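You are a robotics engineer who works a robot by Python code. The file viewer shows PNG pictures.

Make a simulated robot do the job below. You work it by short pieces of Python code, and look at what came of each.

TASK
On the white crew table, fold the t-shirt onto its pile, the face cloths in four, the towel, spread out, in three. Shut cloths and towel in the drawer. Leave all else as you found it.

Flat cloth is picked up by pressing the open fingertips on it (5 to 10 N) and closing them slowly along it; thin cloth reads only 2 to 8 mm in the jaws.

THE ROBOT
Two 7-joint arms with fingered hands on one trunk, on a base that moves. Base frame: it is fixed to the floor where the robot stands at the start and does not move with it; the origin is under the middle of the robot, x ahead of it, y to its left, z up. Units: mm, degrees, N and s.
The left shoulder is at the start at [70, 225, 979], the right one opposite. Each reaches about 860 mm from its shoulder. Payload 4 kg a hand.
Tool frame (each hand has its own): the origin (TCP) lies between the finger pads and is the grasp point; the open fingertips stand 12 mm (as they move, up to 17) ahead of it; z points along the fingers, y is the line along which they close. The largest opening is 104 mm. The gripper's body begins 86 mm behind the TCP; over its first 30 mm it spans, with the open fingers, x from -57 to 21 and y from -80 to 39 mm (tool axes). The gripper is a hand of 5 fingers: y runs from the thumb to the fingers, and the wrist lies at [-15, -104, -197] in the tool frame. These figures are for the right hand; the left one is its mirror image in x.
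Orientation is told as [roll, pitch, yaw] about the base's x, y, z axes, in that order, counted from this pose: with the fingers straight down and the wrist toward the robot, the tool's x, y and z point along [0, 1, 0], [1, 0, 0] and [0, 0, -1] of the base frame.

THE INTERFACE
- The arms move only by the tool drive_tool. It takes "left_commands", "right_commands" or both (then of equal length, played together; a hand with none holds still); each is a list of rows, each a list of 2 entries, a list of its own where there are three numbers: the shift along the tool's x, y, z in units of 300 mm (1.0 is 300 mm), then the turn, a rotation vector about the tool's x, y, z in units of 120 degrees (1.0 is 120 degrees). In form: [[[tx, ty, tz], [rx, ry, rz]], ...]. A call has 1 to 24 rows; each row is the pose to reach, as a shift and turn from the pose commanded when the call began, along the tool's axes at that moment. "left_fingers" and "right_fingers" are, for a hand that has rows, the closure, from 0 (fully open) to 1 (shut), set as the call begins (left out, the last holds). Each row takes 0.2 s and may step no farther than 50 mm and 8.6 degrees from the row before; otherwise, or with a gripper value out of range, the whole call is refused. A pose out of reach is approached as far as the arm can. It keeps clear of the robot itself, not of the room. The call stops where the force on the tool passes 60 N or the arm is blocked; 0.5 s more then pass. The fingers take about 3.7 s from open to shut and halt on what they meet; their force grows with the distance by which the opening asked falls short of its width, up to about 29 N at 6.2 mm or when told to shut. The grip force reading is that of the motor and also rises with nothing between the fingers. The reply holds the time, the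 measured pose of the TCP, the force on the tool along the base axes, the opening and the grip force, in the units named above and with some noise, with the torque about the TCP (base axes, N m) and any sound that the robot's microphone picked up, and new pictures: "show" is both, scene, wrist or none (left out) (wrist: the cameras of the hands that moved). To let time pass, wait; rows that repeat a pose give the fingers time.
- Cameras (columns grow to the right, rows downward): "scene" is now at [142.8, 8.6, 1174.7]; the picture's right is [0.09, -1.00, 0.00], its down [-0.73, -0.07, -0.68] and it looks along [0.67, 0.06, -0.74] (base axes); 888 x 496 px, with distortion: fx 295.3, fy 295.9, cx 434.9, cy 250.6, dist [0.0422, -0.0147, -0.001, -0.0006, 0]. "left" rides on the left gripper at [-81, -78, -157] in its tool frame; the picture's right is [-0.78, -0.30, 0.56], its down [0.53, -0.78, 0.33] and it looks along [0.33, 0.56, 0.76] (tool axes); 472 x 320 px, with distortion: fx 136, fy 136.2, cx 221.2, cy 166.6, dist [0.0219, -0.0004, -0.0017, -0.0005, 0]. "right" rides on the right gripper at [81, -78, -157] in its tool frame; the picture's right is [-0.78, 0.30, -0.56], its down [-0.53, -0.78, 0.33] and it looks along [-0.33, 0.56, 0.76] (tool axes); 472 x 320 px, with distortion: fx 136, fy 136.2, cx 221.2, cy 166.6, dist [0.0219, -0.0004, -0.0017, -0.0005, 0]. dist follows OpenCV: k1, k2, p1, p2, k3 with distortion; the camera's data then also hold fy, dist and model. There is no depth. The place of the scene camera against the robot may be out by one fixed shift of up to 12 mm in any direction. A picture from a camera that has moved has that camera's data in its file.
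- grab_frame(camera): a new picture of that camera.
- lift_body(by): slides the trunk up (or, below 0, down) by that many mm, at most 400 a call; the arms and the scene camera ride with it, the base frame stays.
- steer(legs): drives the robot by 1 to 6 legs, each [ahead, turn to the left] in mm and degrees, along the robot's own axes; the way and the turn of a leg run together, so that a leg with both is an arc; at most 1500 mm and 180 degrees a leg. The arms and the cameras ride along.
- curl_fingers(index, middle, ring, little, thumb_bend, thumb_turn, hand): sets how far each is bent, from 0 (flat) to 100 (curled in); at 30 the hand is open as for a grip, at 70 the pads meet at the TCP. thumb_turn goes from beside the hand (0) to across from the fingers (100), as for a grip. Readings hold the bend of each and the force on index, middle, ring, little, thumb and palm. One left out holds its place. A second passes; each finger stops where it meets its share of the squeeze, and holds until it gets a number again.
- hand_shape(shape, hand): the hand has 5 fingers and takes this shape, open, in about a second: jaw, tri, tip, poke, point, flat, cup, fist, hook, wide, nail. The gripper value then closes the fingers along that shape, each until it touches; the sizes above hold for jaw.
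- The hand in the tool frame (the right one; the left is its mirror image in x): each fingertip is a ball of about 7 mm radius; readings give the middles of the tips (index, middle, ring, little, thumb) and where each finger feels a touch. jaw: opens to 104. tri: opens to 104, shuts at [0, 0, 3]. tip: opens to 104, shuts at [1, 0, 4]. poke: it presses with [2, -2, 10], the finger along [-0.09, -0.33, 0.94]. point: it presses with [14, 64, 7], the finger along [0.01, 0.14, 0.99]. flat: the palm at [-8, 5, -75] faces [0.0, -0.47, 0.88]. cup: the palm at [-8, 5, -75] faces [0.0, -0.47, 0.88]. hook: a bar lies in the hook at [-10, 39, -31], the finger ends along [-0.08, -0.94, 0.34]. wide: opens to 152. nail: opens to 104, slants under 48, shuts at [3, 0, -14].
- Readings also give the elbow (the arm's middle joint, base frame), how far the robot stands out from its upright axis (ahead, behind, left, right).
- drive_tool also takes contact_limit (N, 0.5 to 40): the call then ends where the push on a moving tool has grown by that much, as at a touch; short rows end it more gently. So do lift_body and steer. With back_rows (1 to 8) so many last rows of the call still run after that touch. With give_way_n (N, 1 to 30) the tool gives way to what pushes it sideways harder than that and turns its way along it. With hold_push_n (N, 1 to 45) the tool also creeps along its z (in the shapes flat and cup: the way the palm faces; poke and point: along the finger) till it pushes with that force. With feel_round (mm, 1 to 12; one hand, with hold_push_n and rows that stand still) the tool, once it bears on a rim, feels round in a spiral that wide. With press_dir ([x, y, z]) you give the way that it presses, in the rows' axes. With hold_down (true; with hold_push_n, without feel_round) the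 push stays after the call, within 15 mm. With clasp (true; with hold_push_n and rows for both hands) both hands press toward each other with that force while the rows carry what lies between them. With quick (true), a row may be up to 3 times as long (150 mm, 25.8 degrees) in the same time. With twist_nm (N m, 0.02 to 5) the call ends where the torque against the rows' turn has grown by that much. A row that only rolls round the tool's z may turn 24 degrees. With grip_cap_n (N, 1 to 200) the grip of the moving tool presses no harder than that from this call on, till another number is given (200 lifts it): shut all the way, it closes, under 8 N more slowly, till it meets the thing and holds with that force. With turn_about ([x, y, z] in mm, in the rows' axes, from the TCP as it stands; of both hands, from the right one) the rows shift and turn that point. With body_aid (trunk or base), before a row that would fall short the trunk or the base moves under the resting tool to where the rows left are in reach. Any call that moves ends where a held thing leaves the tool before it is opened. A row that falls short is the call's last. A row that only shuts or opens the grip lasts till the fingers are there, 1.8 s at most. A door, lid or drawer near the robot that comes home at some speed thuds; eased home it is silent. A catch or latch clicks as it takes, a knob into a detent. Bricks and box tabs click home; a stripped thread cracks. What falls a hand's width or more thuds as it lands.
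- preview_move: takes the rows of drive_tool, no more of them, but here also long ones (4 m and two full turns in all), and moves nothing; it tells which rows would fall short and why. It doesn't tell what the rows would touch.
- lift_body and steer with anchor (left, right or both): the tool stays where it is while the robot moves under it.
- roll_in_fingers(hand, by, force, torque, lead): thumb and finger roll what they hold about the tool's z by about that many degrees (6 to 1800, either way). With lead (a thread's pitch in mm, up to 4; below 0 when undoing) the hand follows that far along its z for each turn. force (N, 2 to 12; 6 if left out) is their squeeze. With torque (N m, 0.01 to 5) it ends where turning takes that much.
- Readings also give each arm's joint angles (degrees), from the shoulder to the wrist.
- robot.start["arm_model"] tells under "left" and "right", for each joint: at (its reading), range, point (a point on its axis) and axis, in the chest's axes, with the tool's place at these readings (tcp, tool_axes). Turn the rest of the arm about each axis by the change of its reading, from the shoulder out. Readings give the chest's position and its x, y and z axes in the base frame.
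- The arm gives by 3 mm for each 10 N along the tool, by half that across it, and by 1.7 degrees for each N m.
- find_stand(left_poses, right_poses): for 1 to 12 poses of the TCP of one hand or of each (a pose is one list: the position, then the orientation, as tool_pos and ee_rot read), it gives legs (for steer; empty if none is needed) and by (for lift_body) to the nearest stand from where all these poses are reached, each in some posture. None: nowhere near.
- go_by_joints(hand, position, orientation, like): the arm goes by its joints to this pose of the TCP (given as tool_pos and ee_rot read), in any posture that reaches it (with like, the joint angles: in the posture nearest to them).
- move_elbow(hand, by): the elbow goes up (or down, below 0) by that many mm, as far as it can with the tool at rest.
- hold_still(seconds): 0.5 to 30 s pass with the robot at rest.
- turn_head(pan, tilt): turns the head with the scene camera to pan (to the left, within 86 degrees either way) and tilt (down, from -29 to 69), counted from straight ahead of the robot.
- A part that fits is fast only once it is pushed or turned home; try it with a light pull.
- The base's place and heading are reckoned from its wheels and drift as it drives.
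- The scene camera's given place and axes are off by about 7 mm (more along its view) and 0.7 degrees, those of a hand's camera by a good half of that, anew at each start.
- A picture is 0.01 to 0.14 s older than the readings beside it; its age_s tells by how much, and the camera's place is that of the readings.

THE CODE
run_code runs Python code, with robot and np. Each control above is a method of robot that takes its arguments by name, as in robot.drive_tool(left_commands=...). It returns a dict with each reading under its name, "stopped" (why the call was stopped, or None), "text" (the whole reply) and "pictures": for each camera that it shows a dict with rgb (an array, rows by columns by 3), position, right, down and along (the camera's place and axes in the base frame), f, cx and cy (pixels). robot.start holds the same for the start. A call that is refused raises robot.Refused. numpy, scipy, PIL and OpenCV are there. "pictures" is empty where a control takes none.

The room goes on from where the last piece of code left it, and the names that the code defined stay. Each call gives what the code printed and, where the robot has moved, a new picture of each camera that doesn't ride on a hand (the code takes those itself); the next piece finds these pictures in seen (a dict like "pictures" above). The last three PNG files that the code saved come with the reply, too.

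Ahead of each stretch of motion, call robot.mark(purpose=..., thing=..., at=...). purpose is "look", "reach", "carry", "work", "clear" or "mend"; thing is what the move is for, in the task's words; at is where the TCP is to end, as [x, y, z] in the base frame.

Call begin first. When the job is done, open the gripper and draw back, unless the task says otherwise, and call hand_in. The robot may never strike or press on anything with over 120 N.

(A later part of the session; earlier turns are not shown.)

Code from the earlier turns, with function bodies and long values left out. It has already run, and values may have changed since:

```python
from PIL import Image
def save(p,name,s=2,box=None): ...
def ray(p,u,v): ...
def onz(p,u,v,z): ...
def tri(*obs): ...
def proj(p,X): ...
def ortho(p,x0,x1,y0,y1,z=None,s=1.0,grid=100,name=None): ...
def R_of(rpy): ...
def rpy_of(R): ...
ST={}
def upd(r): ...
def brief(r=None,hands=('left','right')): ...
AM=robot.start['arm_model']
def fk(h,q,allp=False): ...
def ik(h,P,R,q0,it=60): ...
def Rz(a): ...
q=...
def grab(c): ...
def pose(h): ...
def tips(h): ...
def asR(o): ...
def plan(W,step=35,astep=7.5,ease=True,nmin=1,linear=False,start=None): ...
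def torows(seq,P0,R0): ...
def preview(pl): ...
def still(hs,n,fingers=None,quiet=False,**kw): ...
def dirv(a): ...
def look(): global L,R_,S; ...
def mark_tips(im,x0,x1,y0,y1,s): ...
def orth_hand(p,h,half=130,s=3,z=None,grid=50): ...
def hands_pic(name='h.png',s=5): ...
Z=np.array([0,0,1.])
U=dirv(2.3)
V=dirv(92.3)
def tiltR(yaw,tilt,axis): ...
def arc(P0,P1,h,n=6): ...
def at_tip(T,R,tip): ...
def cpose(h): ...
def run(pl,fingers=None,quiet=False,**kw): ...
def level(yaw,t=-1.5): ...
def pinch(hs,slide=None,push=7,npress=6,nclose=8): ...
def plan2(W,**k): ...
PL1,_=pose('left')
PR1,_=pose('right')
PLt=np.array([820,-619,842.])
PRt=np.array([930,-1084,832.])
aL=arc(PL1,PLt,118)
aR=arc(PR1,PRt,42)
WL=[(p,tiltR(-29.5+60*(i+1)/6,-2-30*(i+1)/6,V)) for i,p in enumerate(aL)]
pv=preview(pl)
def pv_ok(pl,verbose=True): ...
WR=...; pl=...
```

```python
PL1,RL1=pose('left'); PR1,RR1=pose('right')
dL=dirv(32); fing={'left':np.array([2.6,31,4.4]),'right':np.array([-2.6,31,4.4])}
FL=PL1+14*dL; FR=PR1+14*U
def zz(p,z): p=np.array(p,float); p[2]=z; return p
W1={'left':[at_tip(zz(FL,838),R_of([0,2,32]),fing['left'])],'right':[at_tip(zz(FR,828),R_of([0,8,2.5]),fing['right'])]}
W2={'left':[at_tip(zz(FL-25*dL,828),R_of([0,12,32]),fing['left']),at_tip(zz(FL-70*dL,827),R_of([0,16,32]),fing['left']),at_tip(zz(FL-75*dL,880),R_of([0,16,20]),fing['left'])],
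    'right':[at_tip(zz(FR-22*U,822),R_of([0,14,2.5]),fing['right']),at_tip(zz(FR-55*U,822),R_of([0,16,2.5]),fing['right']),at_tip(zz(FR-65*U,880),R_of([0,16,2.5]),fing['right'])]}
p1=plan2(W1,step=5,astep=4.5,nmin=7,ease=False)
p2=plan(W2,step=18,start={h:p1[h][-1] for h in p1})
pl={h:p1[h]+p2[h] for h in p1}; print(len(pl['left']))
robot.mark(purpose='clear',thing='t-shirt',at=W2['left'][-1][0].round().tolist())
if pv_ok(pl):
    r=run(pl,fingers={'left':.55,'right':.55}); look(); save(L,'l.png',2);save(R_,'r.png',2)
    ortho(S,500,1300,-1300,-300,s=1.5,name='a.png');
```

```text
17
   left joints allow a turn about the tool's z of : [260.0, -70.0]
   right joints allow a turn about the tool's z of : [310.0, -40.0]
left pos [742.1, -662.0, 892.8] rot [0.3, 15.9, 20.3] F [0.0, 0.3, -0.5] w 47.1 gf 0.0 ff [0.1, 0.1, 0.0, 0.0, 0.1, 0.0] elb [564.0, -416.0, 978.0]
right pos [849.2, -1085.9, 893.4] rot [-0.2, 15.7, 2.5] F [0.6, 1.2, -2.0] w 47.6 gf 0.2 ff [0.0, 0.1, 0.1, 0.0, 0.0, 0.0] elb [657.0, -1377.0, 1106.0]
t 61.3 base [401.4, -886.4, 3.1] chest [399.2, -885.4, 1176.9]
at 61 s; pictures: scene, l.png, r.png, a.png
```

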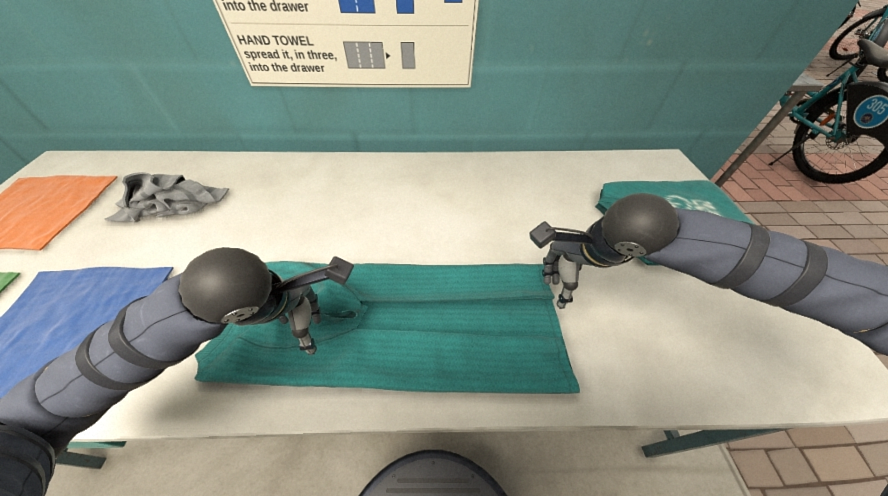

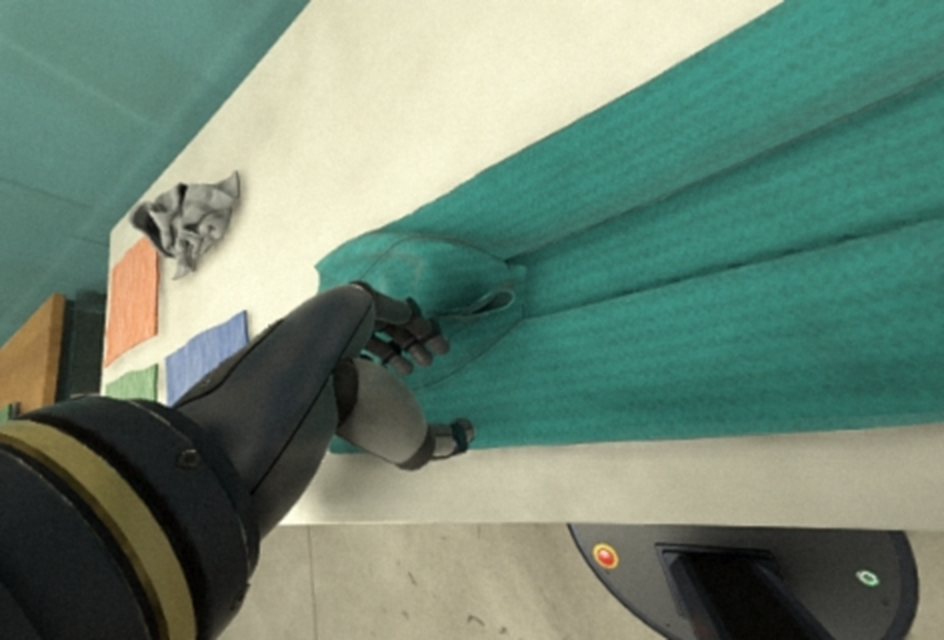

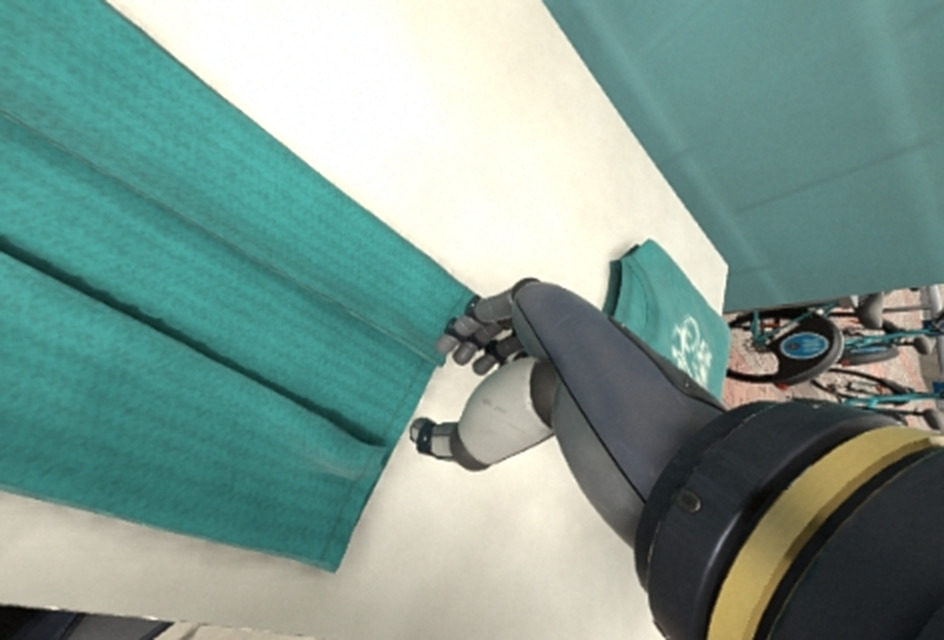

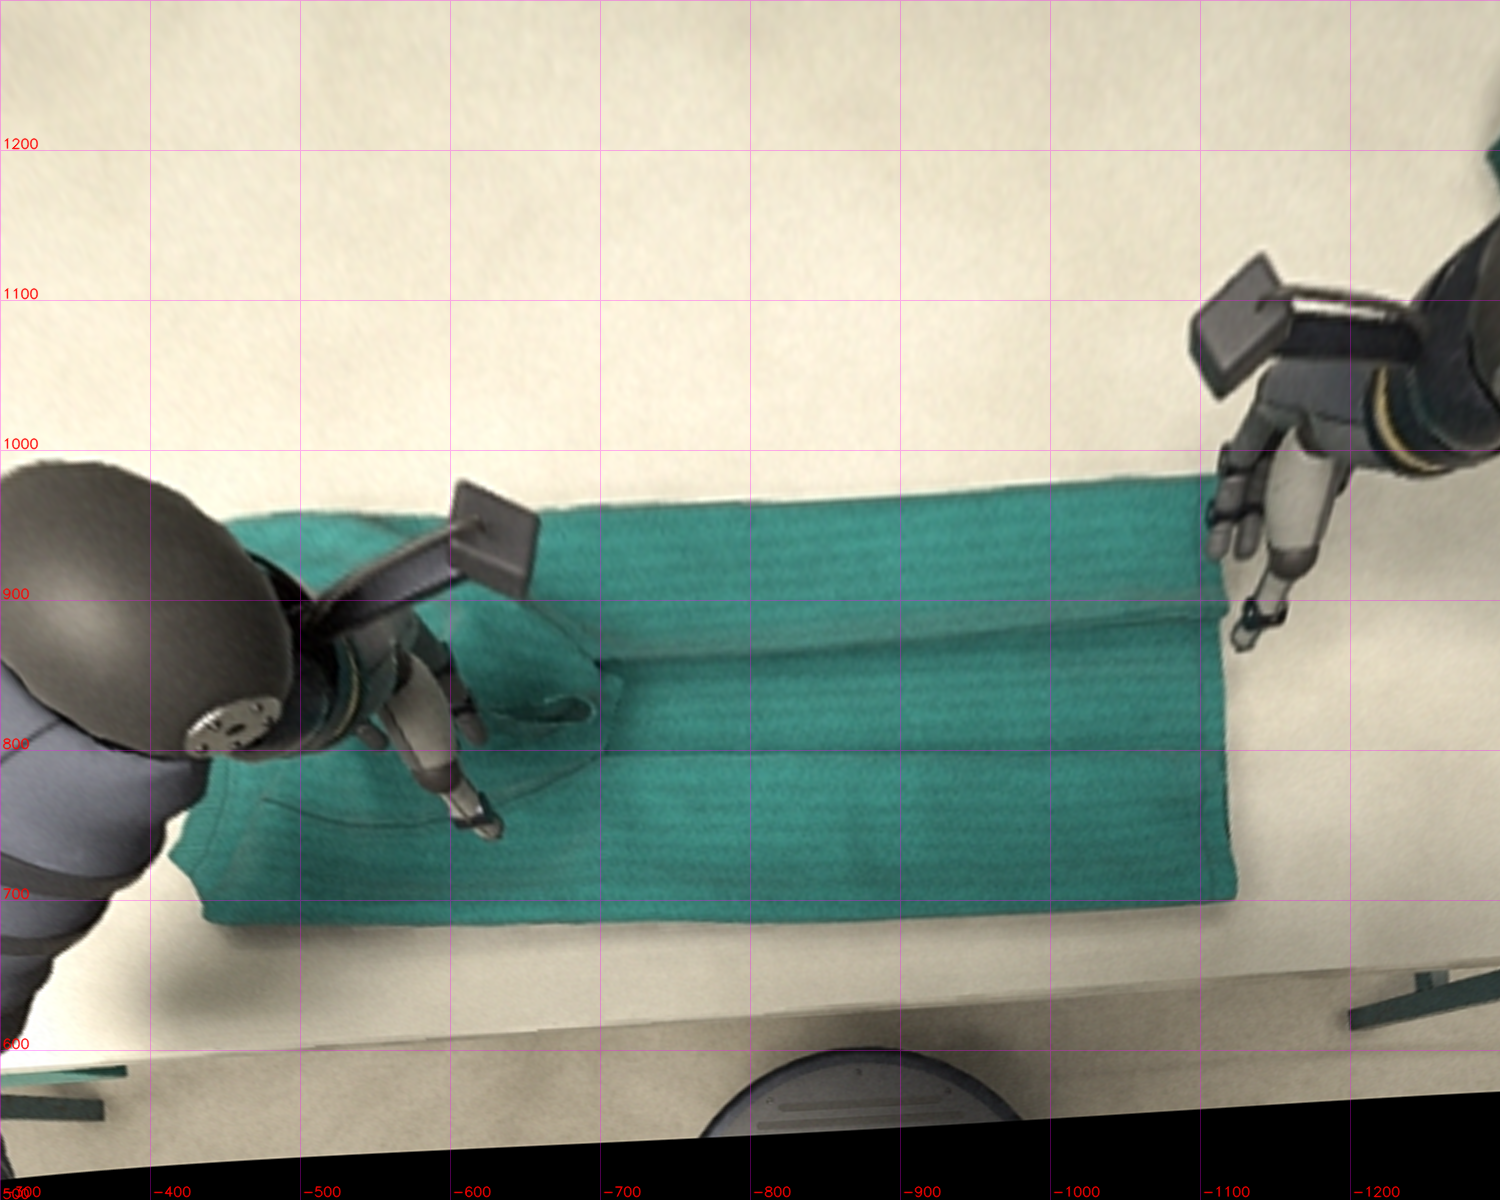

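```python
for z in (250,300): print('column front',[(onz(L,u/2,v/2,z)-np.array([401,-886,0])).round() for u,v in((665,550),(770,552))])
save(S,'s.png',6,(190,240,420,400))
LO={h:np.array(AM[h]['range'])[:,0] for h in AM}; HI={h:np.array(AM[h]['range'])[:,1] for h in AM}
def rotm(a,t):
    c,s=np.cos(t),np.sin(t); K=np.array([[0,-a[2],a[1]],[a[2],0,-a[0]],[-a[1],a[0],0]])
    return np.eye(3)+s*K+(1-c)*K@K
_A={h:[np.array(a)/np.linalg.norm(a) for a in AM[h]['axis']] for h in AM}
_P={h:np.array(AM[h]['point']) for h in AM}
def fk(h,q,allp=False):
    m=AM[h]; R=np.eye(3); t=np.zeros(3); pts=[];axs=[]
    for i in range(7):
        a=_A[h][i]; p0=_P[h][i]
        pts.append(R@p0+t); axs.append(R@a)
        Ri=rotm(a,np.radians(q[i]-m['at'][i]))
        t=R@(p0-Ri@p0)+t; R=R@Ri
    P=R@np.array(m['tcp'])+t; RR=R@np.array(m['tool_axes']).T
    return (P,RR,np.array(pts),np.array(axs)) if allp else (P,RR)
def rv(M):
    v=np.array([M[2,1]-M[1,2],M[0,2]-M[2,0],M[1,0]-M[0,1]])/2; s=np.linalg.norm(v); c=(np.trace(M)-1)/2
    return v*(np.arctan2(s,c)/s if s>1e-9 else 1)
def ik(h,P,R,q0,it=40,ns=0.):
    lo,hi=LO[h],HI[h]; q=np.clip(np.array(q0,float),lo+2,hi-2)
    for n in range(it):
        p,r,pts,axs=fk(h,q,True)
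        e=np.r_[P-p,200*rv(R@r.T)]
        if np.linalg.norm(e)<.5 and (n>3 or ns==0): break
        J=np.vstack([np.cross(axs,p-pts).T,200*axs.T]); act=np.ones(7,bool)
        g=np.zeros(7)
        if ns and n<4: g=ns*(np.clip(25-(q-lo),0,None)-np.clip(25-(hi-q),0,None))
        for k in range(3):
            Ja=J*act; Ji=Ja.T@np.linalg.inv(Ja@Ja.T+60*np.eye(6))
            dq=np.degrees(Ji@e)+(np.diag(act*1.)-Ji@Ja)@g
            bad=((q+dq>hi-2)&(q>=hi-2.01))|((q+dq<lo+2)&(q<=lo+2.01))
            if not (bad&act).any(): break
            act&=~bad
        dq*=min(1,20/max(1e-9,abs(dq).max())); q=np.clip(q+dq,lo+2,hi-2)
    p,r=fk(h,q)
    return q,np.linalg.norm(P-p),np.degrees(np.linalg.norm(rv(R@r.T)))
def to_chest(st,P,R):
    x,y,hd,cz=st; Q=Rz(-hd); return Q@(np.array(P,float)-np.array([x,y,cz])),Q@R
QL=np.array([45,35,-45,90,30,-65,20.])
# natural right posture = mirror of the left one
pl_,rl_=fk('left',QL); M=np.diag([1,-1,1.]); Rm=M@rl_@np.diag([-1,1,1.])
for seed in ([45,35,-45,90,30,-65,20],[45,35,-45,90,30,-65,-20],[45,35,-45,90,-150,65,-160]):
    print(ik('right',M@pl_,Rm,seed))
print(pl_,rpy_of(rl_))
```

```text
column front [array([-79.,  72., 250.]), array([-60., -94., 250.])]
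column front [array([-53.,  76., 300.]), array([-35., -79., 300.])]
(array([ 45.,  35., -45.,  90.,  30., -65.,  20.]), np.float64(0.20753435981976626), np.float64(0.009428061096006917))
(array([ 39.02149222,  28.70231198, -33.23839837,  89.98865607,
        25.11448569, -68.98716406,  11.7547964 ]), np.float64(0.0026768380862181055), np.float64(0.0010168911874659807))
(array([  45.,   35.,  -45.,   90., -150.,   65., -160.]), np.float64(0.215551071217453), np.float64(0.01003593589900262))
[ 656.77356981  218.51649203 -317.30500683] [ 10.00312139  -5.86631855 -16.26131398]
at 61 s; pictures: s.png
```

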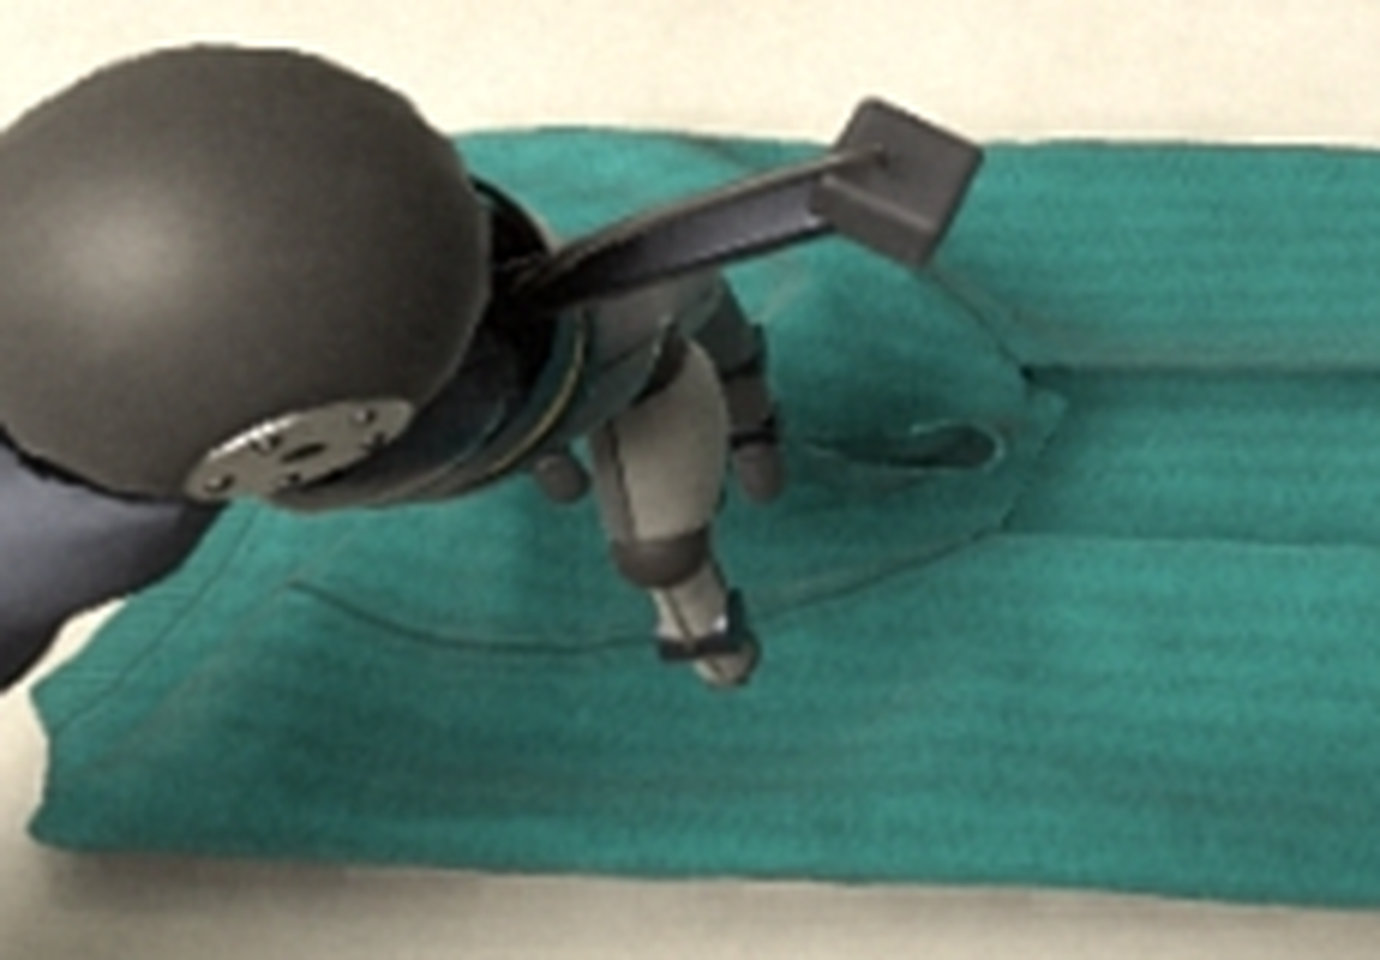

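```python
def segdist(a,b,c,d):
    s=np.linspace(0,1,7)[:,None]; A=a+(b-a)*s; B=c+(d-c)*s
    return np.linalg.norm(A[:,None]-B[None],axis=2).min()
def body(h,q):
    P,R,pts,_=fk(h,q,True); cam=P+R@np.array([-81 if h=='left' else 81,-78,-157.])
    return [(pts[1],pts[3],62),(pts[3],pts[5],55),(pts[5],P+R@np.array([0,-10,-90.]),48),(P+R@np.array([0,0,-90.]),P,35),(cam,cam+1e-3,28)]
SELF=[(np.array([0,-70,-320.]),np.array([0,-70,0.]),105),(np.array([0,70,-320.]),np.array([0,70,0.]),105),(np.array([60,0,200.]),np.array([60,0,201.]),125)]
def clear(ql,qr):
    bl,br=body('left',ql),body('right',qr); m=1e9
    for a in bl[1:]+br[1:]:
        for c in SELF: m=min(m,segdist(a[0],a[1],c[0],c[1])-a[2]-c[2])
    for a in bl[1:]:
        for c in br[1:]: m=min(m,segdist(a[0],a[1],c[0],c[1])-a[2]-c[2])
    return m
def margin(h,q): return min((q-LO[h]).min(),(HI[h]-q).min())
def evalstand(st,paths,q0=None,detail=False):
    qs={}
    for h in paths:
        q=QL.copy() if q0 is None else np.array(q0[h],float); qs[h]=[]
        for i,(P,R) in enumerate(paths[h]):
            p,r_=to_chest(st,P,R)
            q,e,a=ik(h,p,r_,q,ns=.5)
            if e>3 or a>1.5: return (None,(h,i,round(e))) if detail else None
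            qs[h].append(q)
    mj=min(margin(h,q) for h in qs for q in qs[h])
    cl=min(clear(a,b) for a,b in zip(qs['left'],qs['right'])) if len(qs)==2 else 99
    return (round(mj),round(cl),qs) if detail else (round(mj),round(cl))
def foldpath(A,B,h,yaw,t0,t1,axis,ss=(0,.2,.5,.8,1)):
    A=np.array(A,float);B=np.array(B,float)
    return [(A+(B-A)*s+Z*h*np.sin(np.pi*s),tiltR(yaw,t0+(t1-t0)*s,axis)) for s in ss]
import itertools,time
t0=time.time(); res=[]
for name,yl,yr in (('both-87',-87,-87),('mixed',-87,93)):
    paths={'left':foldpath([955,-1080,815],[930,-495,840],230,yl,0,-10,U),'right':foldpath([727,-1092,815],[712,-505,840],230,yr,0,-10,U)}
    for hd,y,d,cz in itertools.product((3,-20,-40,-60),(-900,-750,-600,-450),(200,280,360),(1200,1300)):
        st=(627+(-900-y)*.063-d,y,hd,cz); e=evalstand(st,paths)
        if e: res.append((name,hd,y,d,cz,e))
print(time.time()-t0)
for x in res: print(x)
```

```text
2.249213933944702
at 61 s; pictures: none, as the robot has not moved
```

```python
def reach_any(h,st,P,R,seeds=None):
    p,r_=to_chest(st,P,R); best=None
    for s in (seeds or [QL,[20,60,-70,100,0,-60,0],[80,30,-30,80,80,-80,40],[60,20,-80,60,0,-40,-60]]):
        q,e,a=ik(h,p,r_,s,ns=.5)
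        if e<2 and a<1: return q
    return None
for h,A,B,yaws in (('left',[955,-1080,815],[930,-495,840],(-87,93)),('right',[727,-1092,815],[712,-505,840],(-87,93))):
  for yw in yaws:
    print(h,yw)
    pa=foldpath(A,B,230,yw,0,-10,U)
    for hd in (3,-25,-50,-75):
        s=''
        for y in (-900,-750,-600,-450,-300):
            st=(627+(-900-y)*.063-200,y,hd,1230)
            s+=f' y{y}:'+''.join('1' if reach_any(h,st,P,R) is not None else '.' for P,R in pa)
        print('  hd',hd,s)
```

```text
left -87
  hd 3  y-900:11111 y-750:.1111 y-600:..111 y-450:...11 y-300:....1
  hd -25  y-900:11111 y-750:11111 y-600:.1111 y-450:..111 y-300:...11
  hd -50  y-900:11111 y-750:11111 y-600:11111 y-450:.1111 y-300:..111
  hd -75  y-900:1111. y-750:11111 y-600:11111 y-450:.1111 y-300:.1111
left 93
  hd 3  y-900:.1111 y-750:..111 y-600:...11 y-450:....1 y-300:.....
  hd -25  y-900:1.111 y-750:.11.1 y-600:..1.1 y-450:..... y-300:....1
  hd -50  y-900:.1111 y-750:.1111 y-600:.11.1 y-450:..111 y-300:...1.
  hd -75  y-900:11.11 y-750:.1.11 y-600:..111 y-450:...11 y-300:...11
right -87
  hd 3  y-900:11... y-750:111.. y-600:1.11. y-450:11.11 y-300:111.1
  hd -25  y-900:1.... y-750:1.... y-600:111.. y-450:111.. y-300:11111
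  hd -50  y-900:1.... y-750:11... y-600:111.. y-450:111.. y-300:.1111
  hd -75  y-900:..... y-750:1.... y-600:11... y-450:.1... y-300:..1..
right 93
  hd 3  y-900:1111. y-750:11111 y-600:11111 y-450:11111 y-300:.1111
  hd -25  y-900:111.. y-750:1111. y-600:11111 y-450:.1111 y-300:..111
  hd -50  y-900:11... y-750:111.. y-600:.111. y-450:.1111 y-300:..111
  hd -75  y-900:..... y-750:..... y-600:..... y-450:..... y-300:.....
at 61 s; pictures: none, as the robot has not moved
```

```python
ss=(0,.1,.25,.4,.55,.7,.85,1)
res=[]
for yl,yr in ((-87,93),(-70,75)):
  paths={'left':foldpath([955,-1080,815],[930,-495,840],210,yl,0,-10,U,ss),'right':foldpath([727,-1092,815],[712,-505,840],210,yr,0,0,U,ss)}
  for hd,y,d,cz in itertools.product((10,3,-5,-12,-20,-28),(-886,-840,-800,-760,-720,-680),(140,180,227),(1177,1250)):
    st=(627+(-900-y)*.063-d,y,hd,cz); e=evalstand(st,paths)
    if e: res.append((yl,yr,hd,y,d,cz,e))
for x in res: print(x)
st=(401,-886,3.1,1177)
paths={'left':foldpath([955,-1080,815],[930,-495,840],210,-87,0,-10,U,ss),'right':foldpath([727,-1092,815],[712,-505,840],210,93,0,0,U,ss)}
for h in paths:
    for hd in (3,15,25):
        print(h,hd,[None if (q:=reach_any(h,(401,-886,hd,1177),P,R)) is None else q.round().tolist() for P,R in paths[h]])
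```

```text
(-87, 93, -5, -800, 180, 1177, (2, 63))
(-87, 93, -5, -800, 180, 1250, (2, 63))
(-87, 93, -12, -760, 140, 1177, (2, 14))
(-87, 93, -12, -760, 140, 1250, (2, 13))
(-87, 93, -12, -760, 180, 1177, (3, 53))
(-87, 93, -12, -760, 180, 1250, (2, 52))
(-87, 93, -12, -760, 227, 1177, (2, 100))
(-87, 93, -12, -720, 140, 1177, (2, 17))
(-87, 93, -20, -720, 140, 1177, (3, 8))
(-87, 93, -20, -720, 140, 1250, (6, 6))
(-87, 93, -20, -720, 180, 1177, (3, 47))
(-87, 93, -20, -720, 180, 1250, (5, 46))
(-87, 93, -20, -720, 227, 1177, (2, 94))
(-87, 93, -20, -680, 140, 1177, (6, 9))
(-87, 93, -20, -680, 140, 1250, (2, 8))
(-87, 93, -20, -680, 180, 1177, (2, 48))
(-87, 93, -28, -720, 140, 1250, (2, -3))
(-87, 93, -28, -680, 140, 1177, (4, 1))
(-87, 93, -28, -680, 140, 1250, (2, 1))
(-87, 93, -28, -680, 180, 1177, (3, 40))
(-87, 93, -28, -680, 180, 1250, (5, 40))
(-70, 75, -5, -800, 227, 1177, (3, 83))
(-70, 75, -12, -760, 180, 1177, (3, 37))
(-70, 75, -12, -760, 180, 1250, (3, 36))
(-70, 75, -12, -760, 227, 1177, (3, 82))
(-70, 75, -12, -720, 180, 1177, (2, 34))
(-70, 75, -20, -760, 140, 1250, (2, -10))
(-70, 75, -20, -720, 140, 1177, (2, -15))
(-70, 75, -20, -720, 140, 1250, (2, -17))
(-70, 75, -20, -720, 180, 1177, (3, 24))
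(-70, 75, -20, -720, 180, 1250, (6, 23))
(-70, 75, -20, -720, 227, 1177, (3, 71))
(-70, 75, -20, -720, 227, 1250, (2, 70))
(-70, 75, -20, -680, 140, 1177, (3, -8))
(-70, 75, -20, -680, 140, 1250, (2, -10))
(-70, 75, -20, -680, 180, 1177, (4, 30))
(-70, 75, -28, -720, 140, 1250, (2, -25))
(-70, 75, -28, -680, 140, 1177, (4, -18))
(-70, 75, -28, -680, 140, 1250, (9, -19))
(-70, 75, -28, -680, 180, 1177, (4, 21))
(-70, 75, -28, -680, 180, 1250, (2, 20))
(-70, 75, -28, -680, 227, 1177, (2, 67))
left 3 [[62.0, -18.0, -64.0, 37.0, 74.0, -60.0, -48.0], [63.0, -4.0, -62.0, 61.0, 75.0, -69.0, -38.0], [67.0, 10.0, -56.0, 77.0, 81.0, -78.0, -33.0], [69.0, 21.0, -50.0, 84.0, 90.0, -84.0, -35.0], [68.0, 32.0, -46.0, 87.0, 97.0, -88.0, -42.0], [63.0, 43.0, -44.0, 85.0, 103.0, -88.0, -54.0], [55.0, 49.0, -43.0, 76.0, 107.0, -88.0, -72.0], [51.0, 48.0, -44.0, 54.0, 108.0, -91.0, -95.0]]
left 15 [None, [78.0, -21.0, -90.0, 39.0, 109.0, -57.0, -52.0], [71.0, -8.0, -59.0, 60.0, 83.0, -78.0, -43.0], [74.0, 4.0, -55.0, 69.0, 90.0, -84.0, -43.0], [74.0, 14.0, -52.0, 72.0, 96.0, -89.0, -49.0], [70.0, 24.0, -51.0, 70.0, 101.0, -90.0, -60.0], [65.0, 29.0, -50.0, 61.0, 103.0, -91.0, -76.0], [65.0, 26.0, -52.0, 33.0, 102.0, -94.0, -102.0]]
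left 25 [None, None, [83.0, -21.0, -79.0, 42.0, 107.0, -70.0, -55.0], [78.0, -11.0, -57.0, 53.0, 91.0, -85.0, -52.0], [78.0, -1.0, -55.0, 56.0, 96.0, -89.0, -57.0], [75.0, 7.0, -55.0, 55.0, 100.0, -92.0, -67.0], [72.0, 11.0, -55.0, 42.0, 101.0, -94.0, -84.0], None]
right 3 [[22.0, 75.0, -50.0, 126.0, 93.0, -52.0, -55.0], [32.0, 67.0, -47.0, 135.0, 87.0, -63.0, -35.0], [49.0, 45.0, -47.0, 138.0, 85.0, -81.0, -10.0], [61.0, 23.0, -50.0, 131.0, 81.0, -90.0, 5.0], [64.0, 7.0, -56.0, 121.0, 73.0, -92.0, 10.0], [61.0, -6.0, -62.0, 107.0, 62.0, -89.0, 7.0], [55.0, -17.0, -69.0, 89.0, 51.0, -79.0, 0.0], None]
right 15 [[6.0, 98.0, -50.0, 132.0, 107.0, -26.0, -66.0], [14.0, 94.0, -41.0, 142.0, 94.0, -39.0, -39.0], None, [56.0, 37.0, -43.0, 141.0, 82.0, -90.0, 13.0], [62.0, 19.0, -50.0, 130.0, 73.0, -94.0, 18.0], [59.0, 6.0, -58.0, 117.0, 60.0, -91.0, 14.0], [54.0, -5.0, -65.0, 100.0, 49.0, -82.0, 8.0], [50.0, -17.0, -71.0, 73.0, 44.0, -66.0, -1.0]]
right 25 [[-35.0, 124.0, -43.0, 135.0, 66.0, 22.0, -21.0], None, None, None, [59.0, 29.0, -45.0, 138.0, 74.0, -96.0, 24.0], [57.0, 16.0, -54.0, 126.0, 60.0, -94.0, 21.0], [52.0, 5.0, -61.0, 109.0, 47.0, -85.0, 13.0], [49.0, -5.0, -67.0, 84.0, 40.0, -69.0, 6.0]]
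at 61 s; pictures: none, as the robot has not moved
```

```python
def stand(): 
    c=ST['chest position']; return (c[0],c[1],ST['robot x, y, heading'][2],c[2])
def world(st,p): return Rz(st[2])@p+np.array([st[0],st[1],st[3]])
st=stand(); q0=np.array(ST['right_joint angles']); print(q0)
tgt=(np.array([730,-1092,885.]),R_of([0,0,93]))
for seed in ([22,75,-50,126,93,-52,-55],[40,70,-70,126,60,-52,-40],[50,65,-80,126,30,-45,-20]):
    q1,e,a=ik('right',*to_chest(st,*tgt),seed); print(q1.round(),e,a)
    ql=np.array(ST['left_joint angles'])
    for s in np.linspace(0,1,7):
        q=q0+(q1-q0)*s; b=body('right',q)
        print('  ',world(st,fk('right',q)[0]).round(),'elbow',world(st,b[0][1]).round(),'cam',world(st,b[4][0]).round(),round(clear(ql,q)))
```

```text
[  64.4   61.2  -73.6  125.7 -122.6   82.5 -115.9]
[ 28.  80. -45. 132. 100. -58. -51.] 0.20891787379046206 0.029127751415225035
   [  849. -1087.   894.] elbow [  657. -1377.  1106.] cam [  813. -1006.  1066.] 175
   [ 764. -967.  944.] elbow [  636. -1388.  1099.] cam [  821. -1018.  1121.] 175
   [ 777. -917. 1068.] elbow [  616. -1397.  1096.] cam [  866. -1075.  1132.] 108
   [ 876. -957. 1126.] elbow [  596. -1406.  1097.] cam [  884. -1142.  1073.] 175
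   [  945. -1036.  1054.] elbow [  577. -1414.  1101.] cam [  829. -1179.   997.] 175
   [  890. -1087.   929.] elbow [  560. -1420.  1109.] cam [  729. -1180.   981.] 175
   [  730. -1092.   885.] elbow [  545. -1426.  1120.] cam [  653. -1174.  1042.] 175
[ 46.  82. -64. 132. 102. -54. -52.] 0.21129759057441738 0.03040993764537759
   [  849. -1087.   894.] elbow [  657. -1377.  1106.] cam [  813. -1006.  1066.] 175
   [ 761. -972.  941.] elbow [  639. -1388.  1106.] cam [  820. -1017.  1119.] 175
   [ 770. -918. 1059.] elbow [  620. -1398.  1108.] cam [  865. -1070.  1130.] 107
   [ 866. -949. 1118.] elbow [  602. -1407.  1113.] cam [  884. -1136.  1073.] 175
   [  939. -1026.  1051.] elbow [  584. -1415.  1119.] cam [  830. -1176.   999.] 175
   [  887. -1083.   929.] elbow [  567. -1422.  1128.] cam [  729. -1181.   982.] 175
   [  730. -1092.   885.] elbow [  551. -1427.  1138.] cam [  653. -1174.  1042.] 175
[ 62.  83. -81. 132. 104. -52. -52.] 0.061694375629842355 0.009848099688444906
   [  849. -1087.   894.] elbow [  657. -1377.  1106.] cam [  813. -1006.  1066.] 175
   [ 760. -975.  939.] elbow [  641. -1388.  1112.] cam [  819. -1015.  1118.] 175
   [ 764. -918. 1053.] elbow [  625. -1398.  1119.] cam [  864. -1065.  1129.] 107
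   [ 859. -943. 1112.] elbow [  608. -1407.  1126.] cam [  884. -1131.  1074.] 168
   [  934. -1018.  1049.] elbow [  590. -1415.  1134.] cam [  831. -1175.  1001.] 175
   [  885. -1080.   930.] elbow [  573. -1422.  1142.] cam [  730. -1182.   983.] 175
   [  730. -1092.   885.] elbow [  555. -1427.  1150.] cam [  653. -1174.  1042.] 175
at 61 s; pictures: none, as the robot has not moved
```

```python
robot.mark(purpose='reach',thing='t-shirt',at=[730,-1092,885])
try:
    r=upd(robot.go_by_joints(hand='right',position=[730,-1092,885],orientation=[0,0,93],like=[46,82,-64,132,102,-54,-52])); brief(r)
    print(ST['right_joint angles'])
except robot.Refused as e: print('refused',e)
```

```text
left pos [742.2, -662.1, 892.5] rot [0.3, 15.9, 20.3] F [0.7, -0.3, -1.2] w 47.1 gf 0.0 ff [0.0, 0.1, 0.1, 0.0, 0.0, 0.1] elb [564.0, -416.0, 978.0]
right pos [730.3, -1092.1, 885.0] rot [0.0, 0.1, 92.8] F [0.6, 0.3, -1.6] w 47.6 gf 0.1 ff [0.0, 0.0, 0.0, 0.0, 0.0, 0.0] elb [551.0, -1427.0, 1138.0]
t 66.9 base [401.4, -886.4, 3.1] chest [399.2, -885.5, 1177.6]
[44.5, 81.8, -62.7, 131.7, 101.9, -54.4, -51.3]
at 67 s; pictures: scene
```

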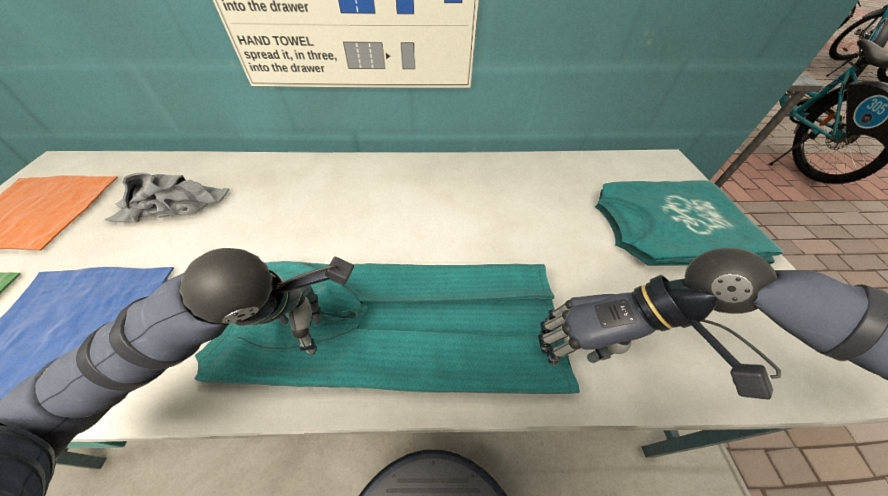

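```python
look()
save(L,'l.png',9,(150,95,300,215))
Image.fromarray(orth_hand(R_,'right',150,3,z=808)).save('b.png')
```

```text
at 67 s; pictures: l.png, b.png
```

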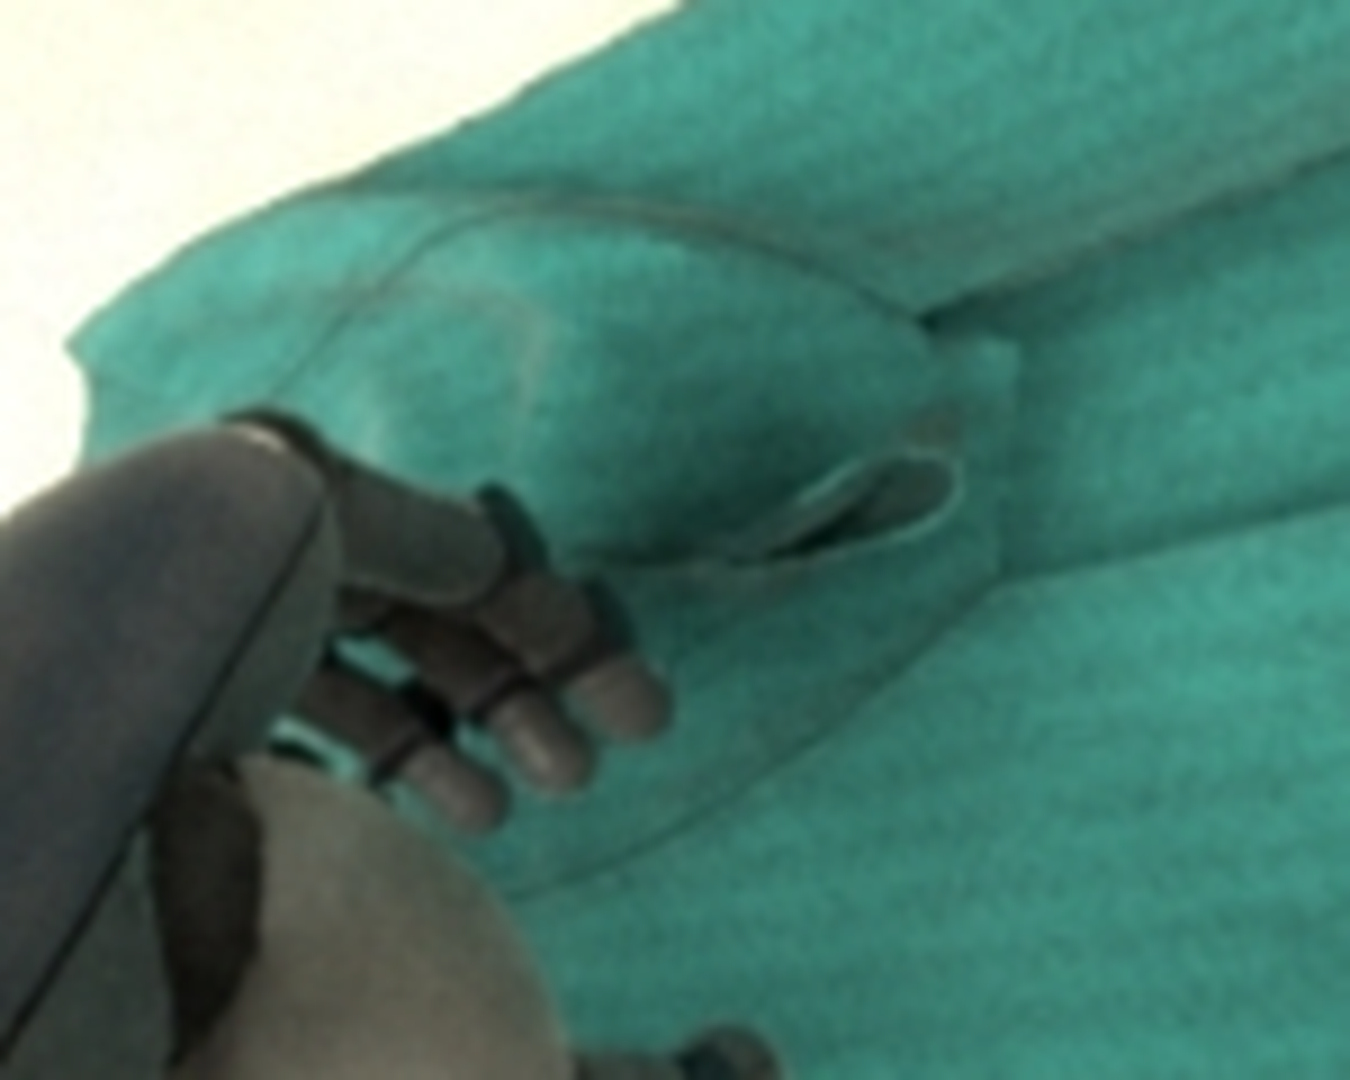

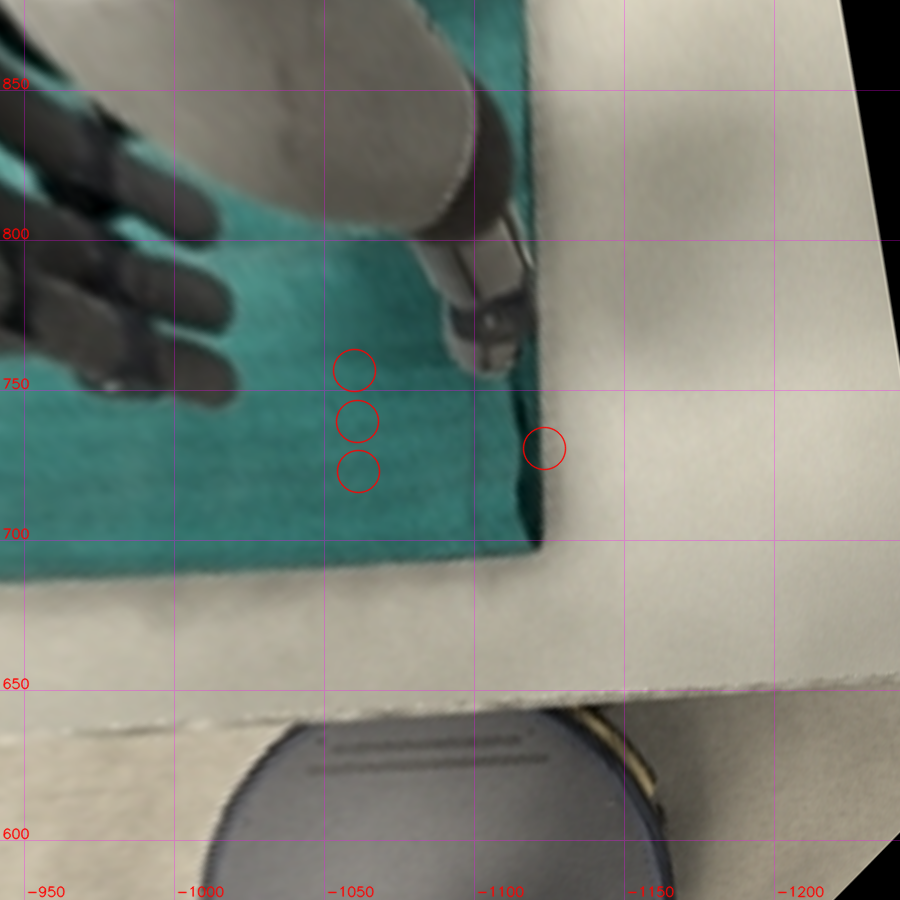

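```python
robot.mark(purpose='reach',thing='t-shirt',at=[948,-1079,845])
pl=plan2({'left':[([880,-900,895],level(-40,5)),([948,-1079,845],level(-87.5))],'right':[([727,-1090,865],level(92.5)),([723,-1089,845],level(92.5))]},step=40)
if pv_ok(pl):
    r=run(pl,fingers={'left':.62,'right':.62}); look()
    Image.fromarray(np.hstack([orth_hand(L,'left',z=808),orth_hand(R_,'right',z=808)])).save('b.png')
    ortho(S,500,1300,-1300,-300,z=808,s=1.5,name='a.png');
```

```text
left joints allow a turn about the tool's z of : [10.0, -90.0]
   right joints allow a turn about the tool's z of : [40.0, -210.0]
left pos [947.0, -1080.7, 846.9] rot [-0.5, -1.8, -87.4] F [0.1, 0.1, 0.1] w 39.1 gf 0.1 ff [0.0, 0.0, 0.0, 0.0, 0.0, 0.0] elb [757.0, -734.0, 1063.0]
right pos [723.1, -1089.1, 844.5] rot [-0.1, -1.4, 92.8] F [-0.6, 0.8, -0.6] w 38.9 gf 0.1 ff [0.0, 0.0, 0.0, 0.0, 0.0, 0.0] elb [551.0, -1425.0, 1127.0]
t 70.6 base [401.4, -886.4, 3.1] chest [399.1, -885.5, 1177.2]
at 71 s; pictures: scene, b.png, a.png
```

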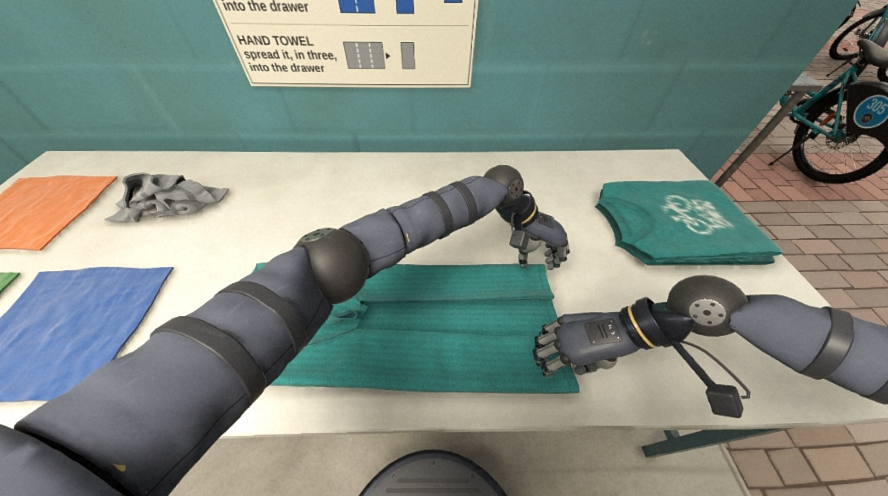

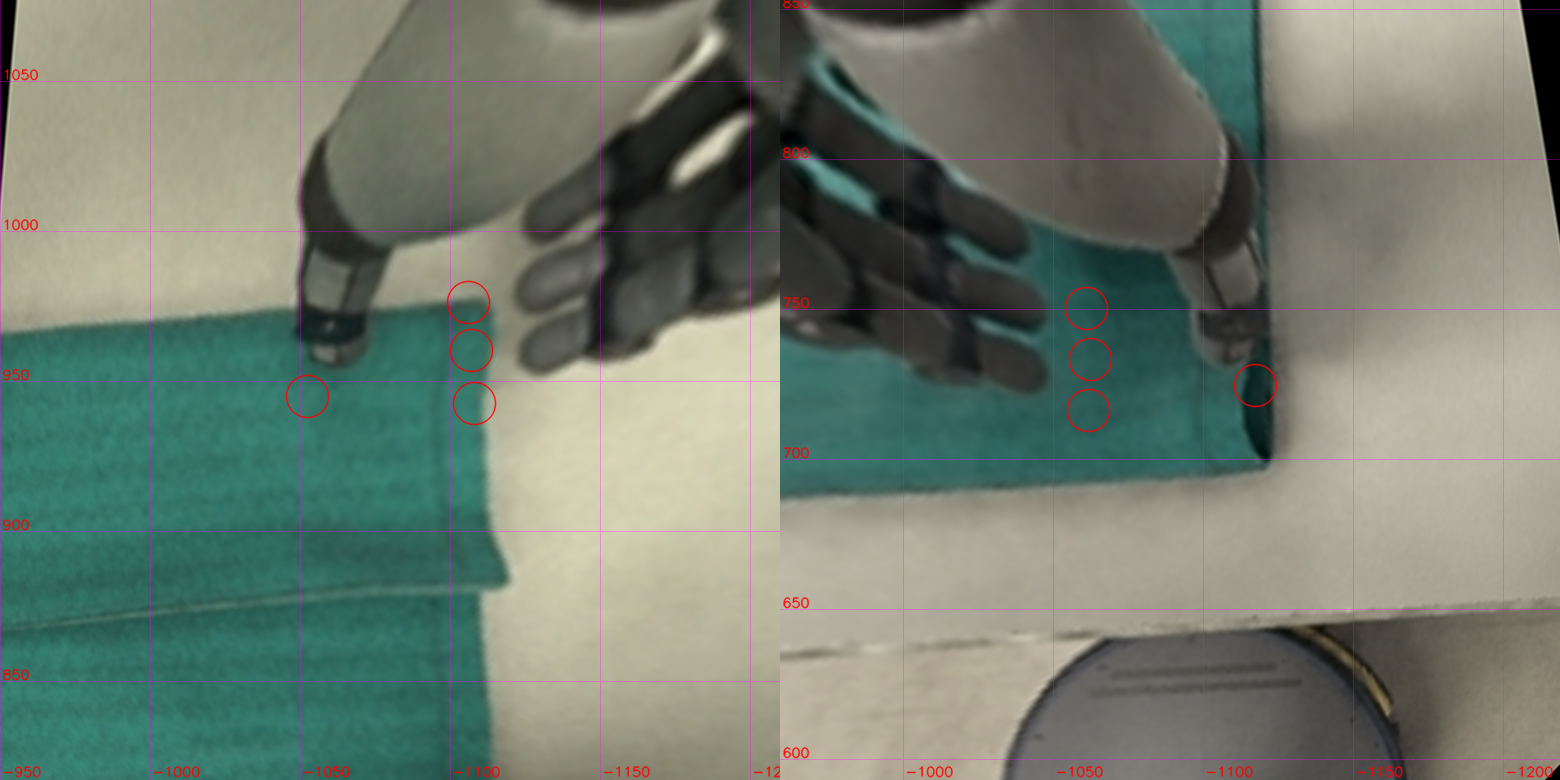

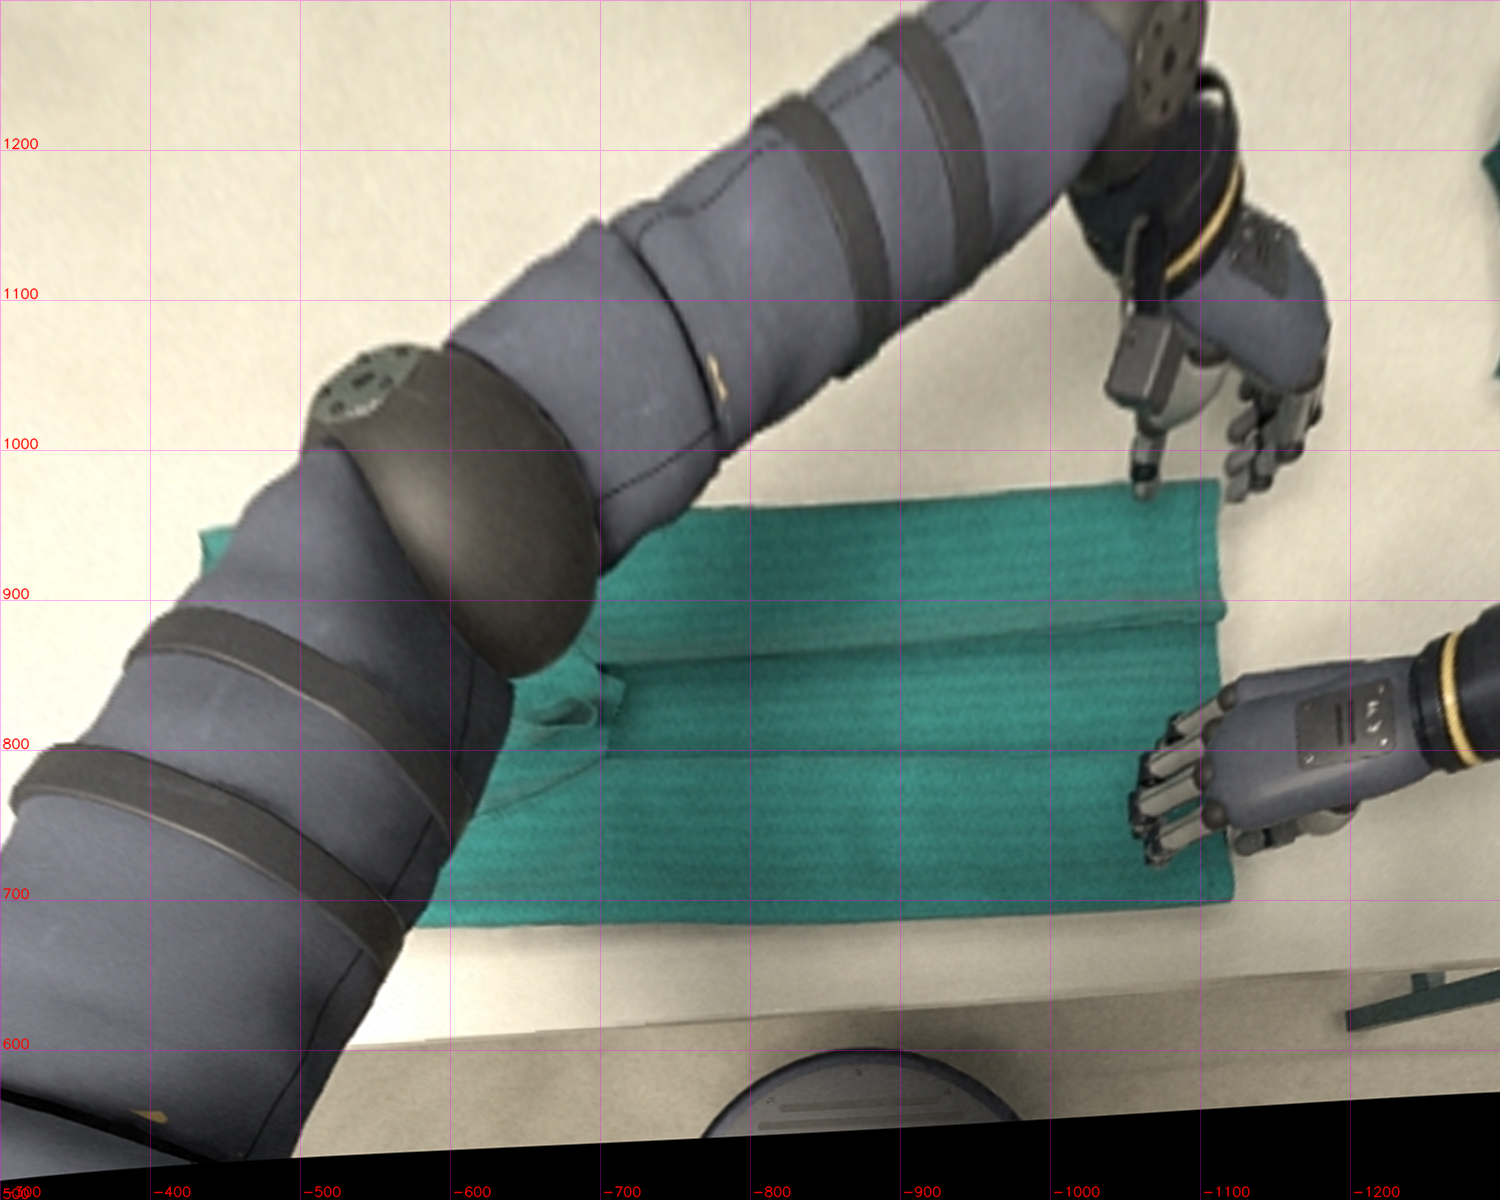

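```python
pl=plan2({'left':[([950,-1076,826],level(-87.5))],'right':[([722,-1087,826],level(92.5))]},step=10)
r=run(pl,quiet=True)
r=pinch(['left','right'],slide={'left':-17,'right':17},push=8,nclose=9)
look(); hands_pic()
ortho(S,500,1300,-1300,-300,z=808,s=1.5,name='a.png');
```

```text
pressed {'left': ([950.0, -1076.0, 815.1], [0.9, 1.1, 6.5], 41.2), 'right': ([721.3, -1085.8, 816.0], [1.2, 0.8, 7.2], 39.8)}
   left_mean force : [0.66, -3.18, 9.46]
   right_mean force : [-0.18, -1.7, 6.43]
   left joints allow a turn about the tool's z of : [10.0, -90.0]
   right joints allow a turn about the tool's z of : [50.0, -210.0]
left pos [948.6, -1061.4, 814.7] rot [0.3, -2.0, -87.7] F [0.1, -2.5, 9.2] w 8.7 gf 28.4 ff [0.1, 0.0, 0.1, 0.1, 0.1, 0.0] elb [759.0, -718.0, 1059.0]
right pos [721.1, -1068.8, 816.0] rot [-0.3, -1.8, 92.3] F [0.8, -2.0, 6.1] w 0.0 gf 29.2 ff [0.0, 0.1, 0.0, 0.1, 0.1, 0.0] elb [564.0, -1417.0, 1102.0]
t 76.0 base [401.4, -886.4, 3.2] chest [397.6, -885.2, 1176.6]
at 76 s; pictures: scene, h.png, a.png
```

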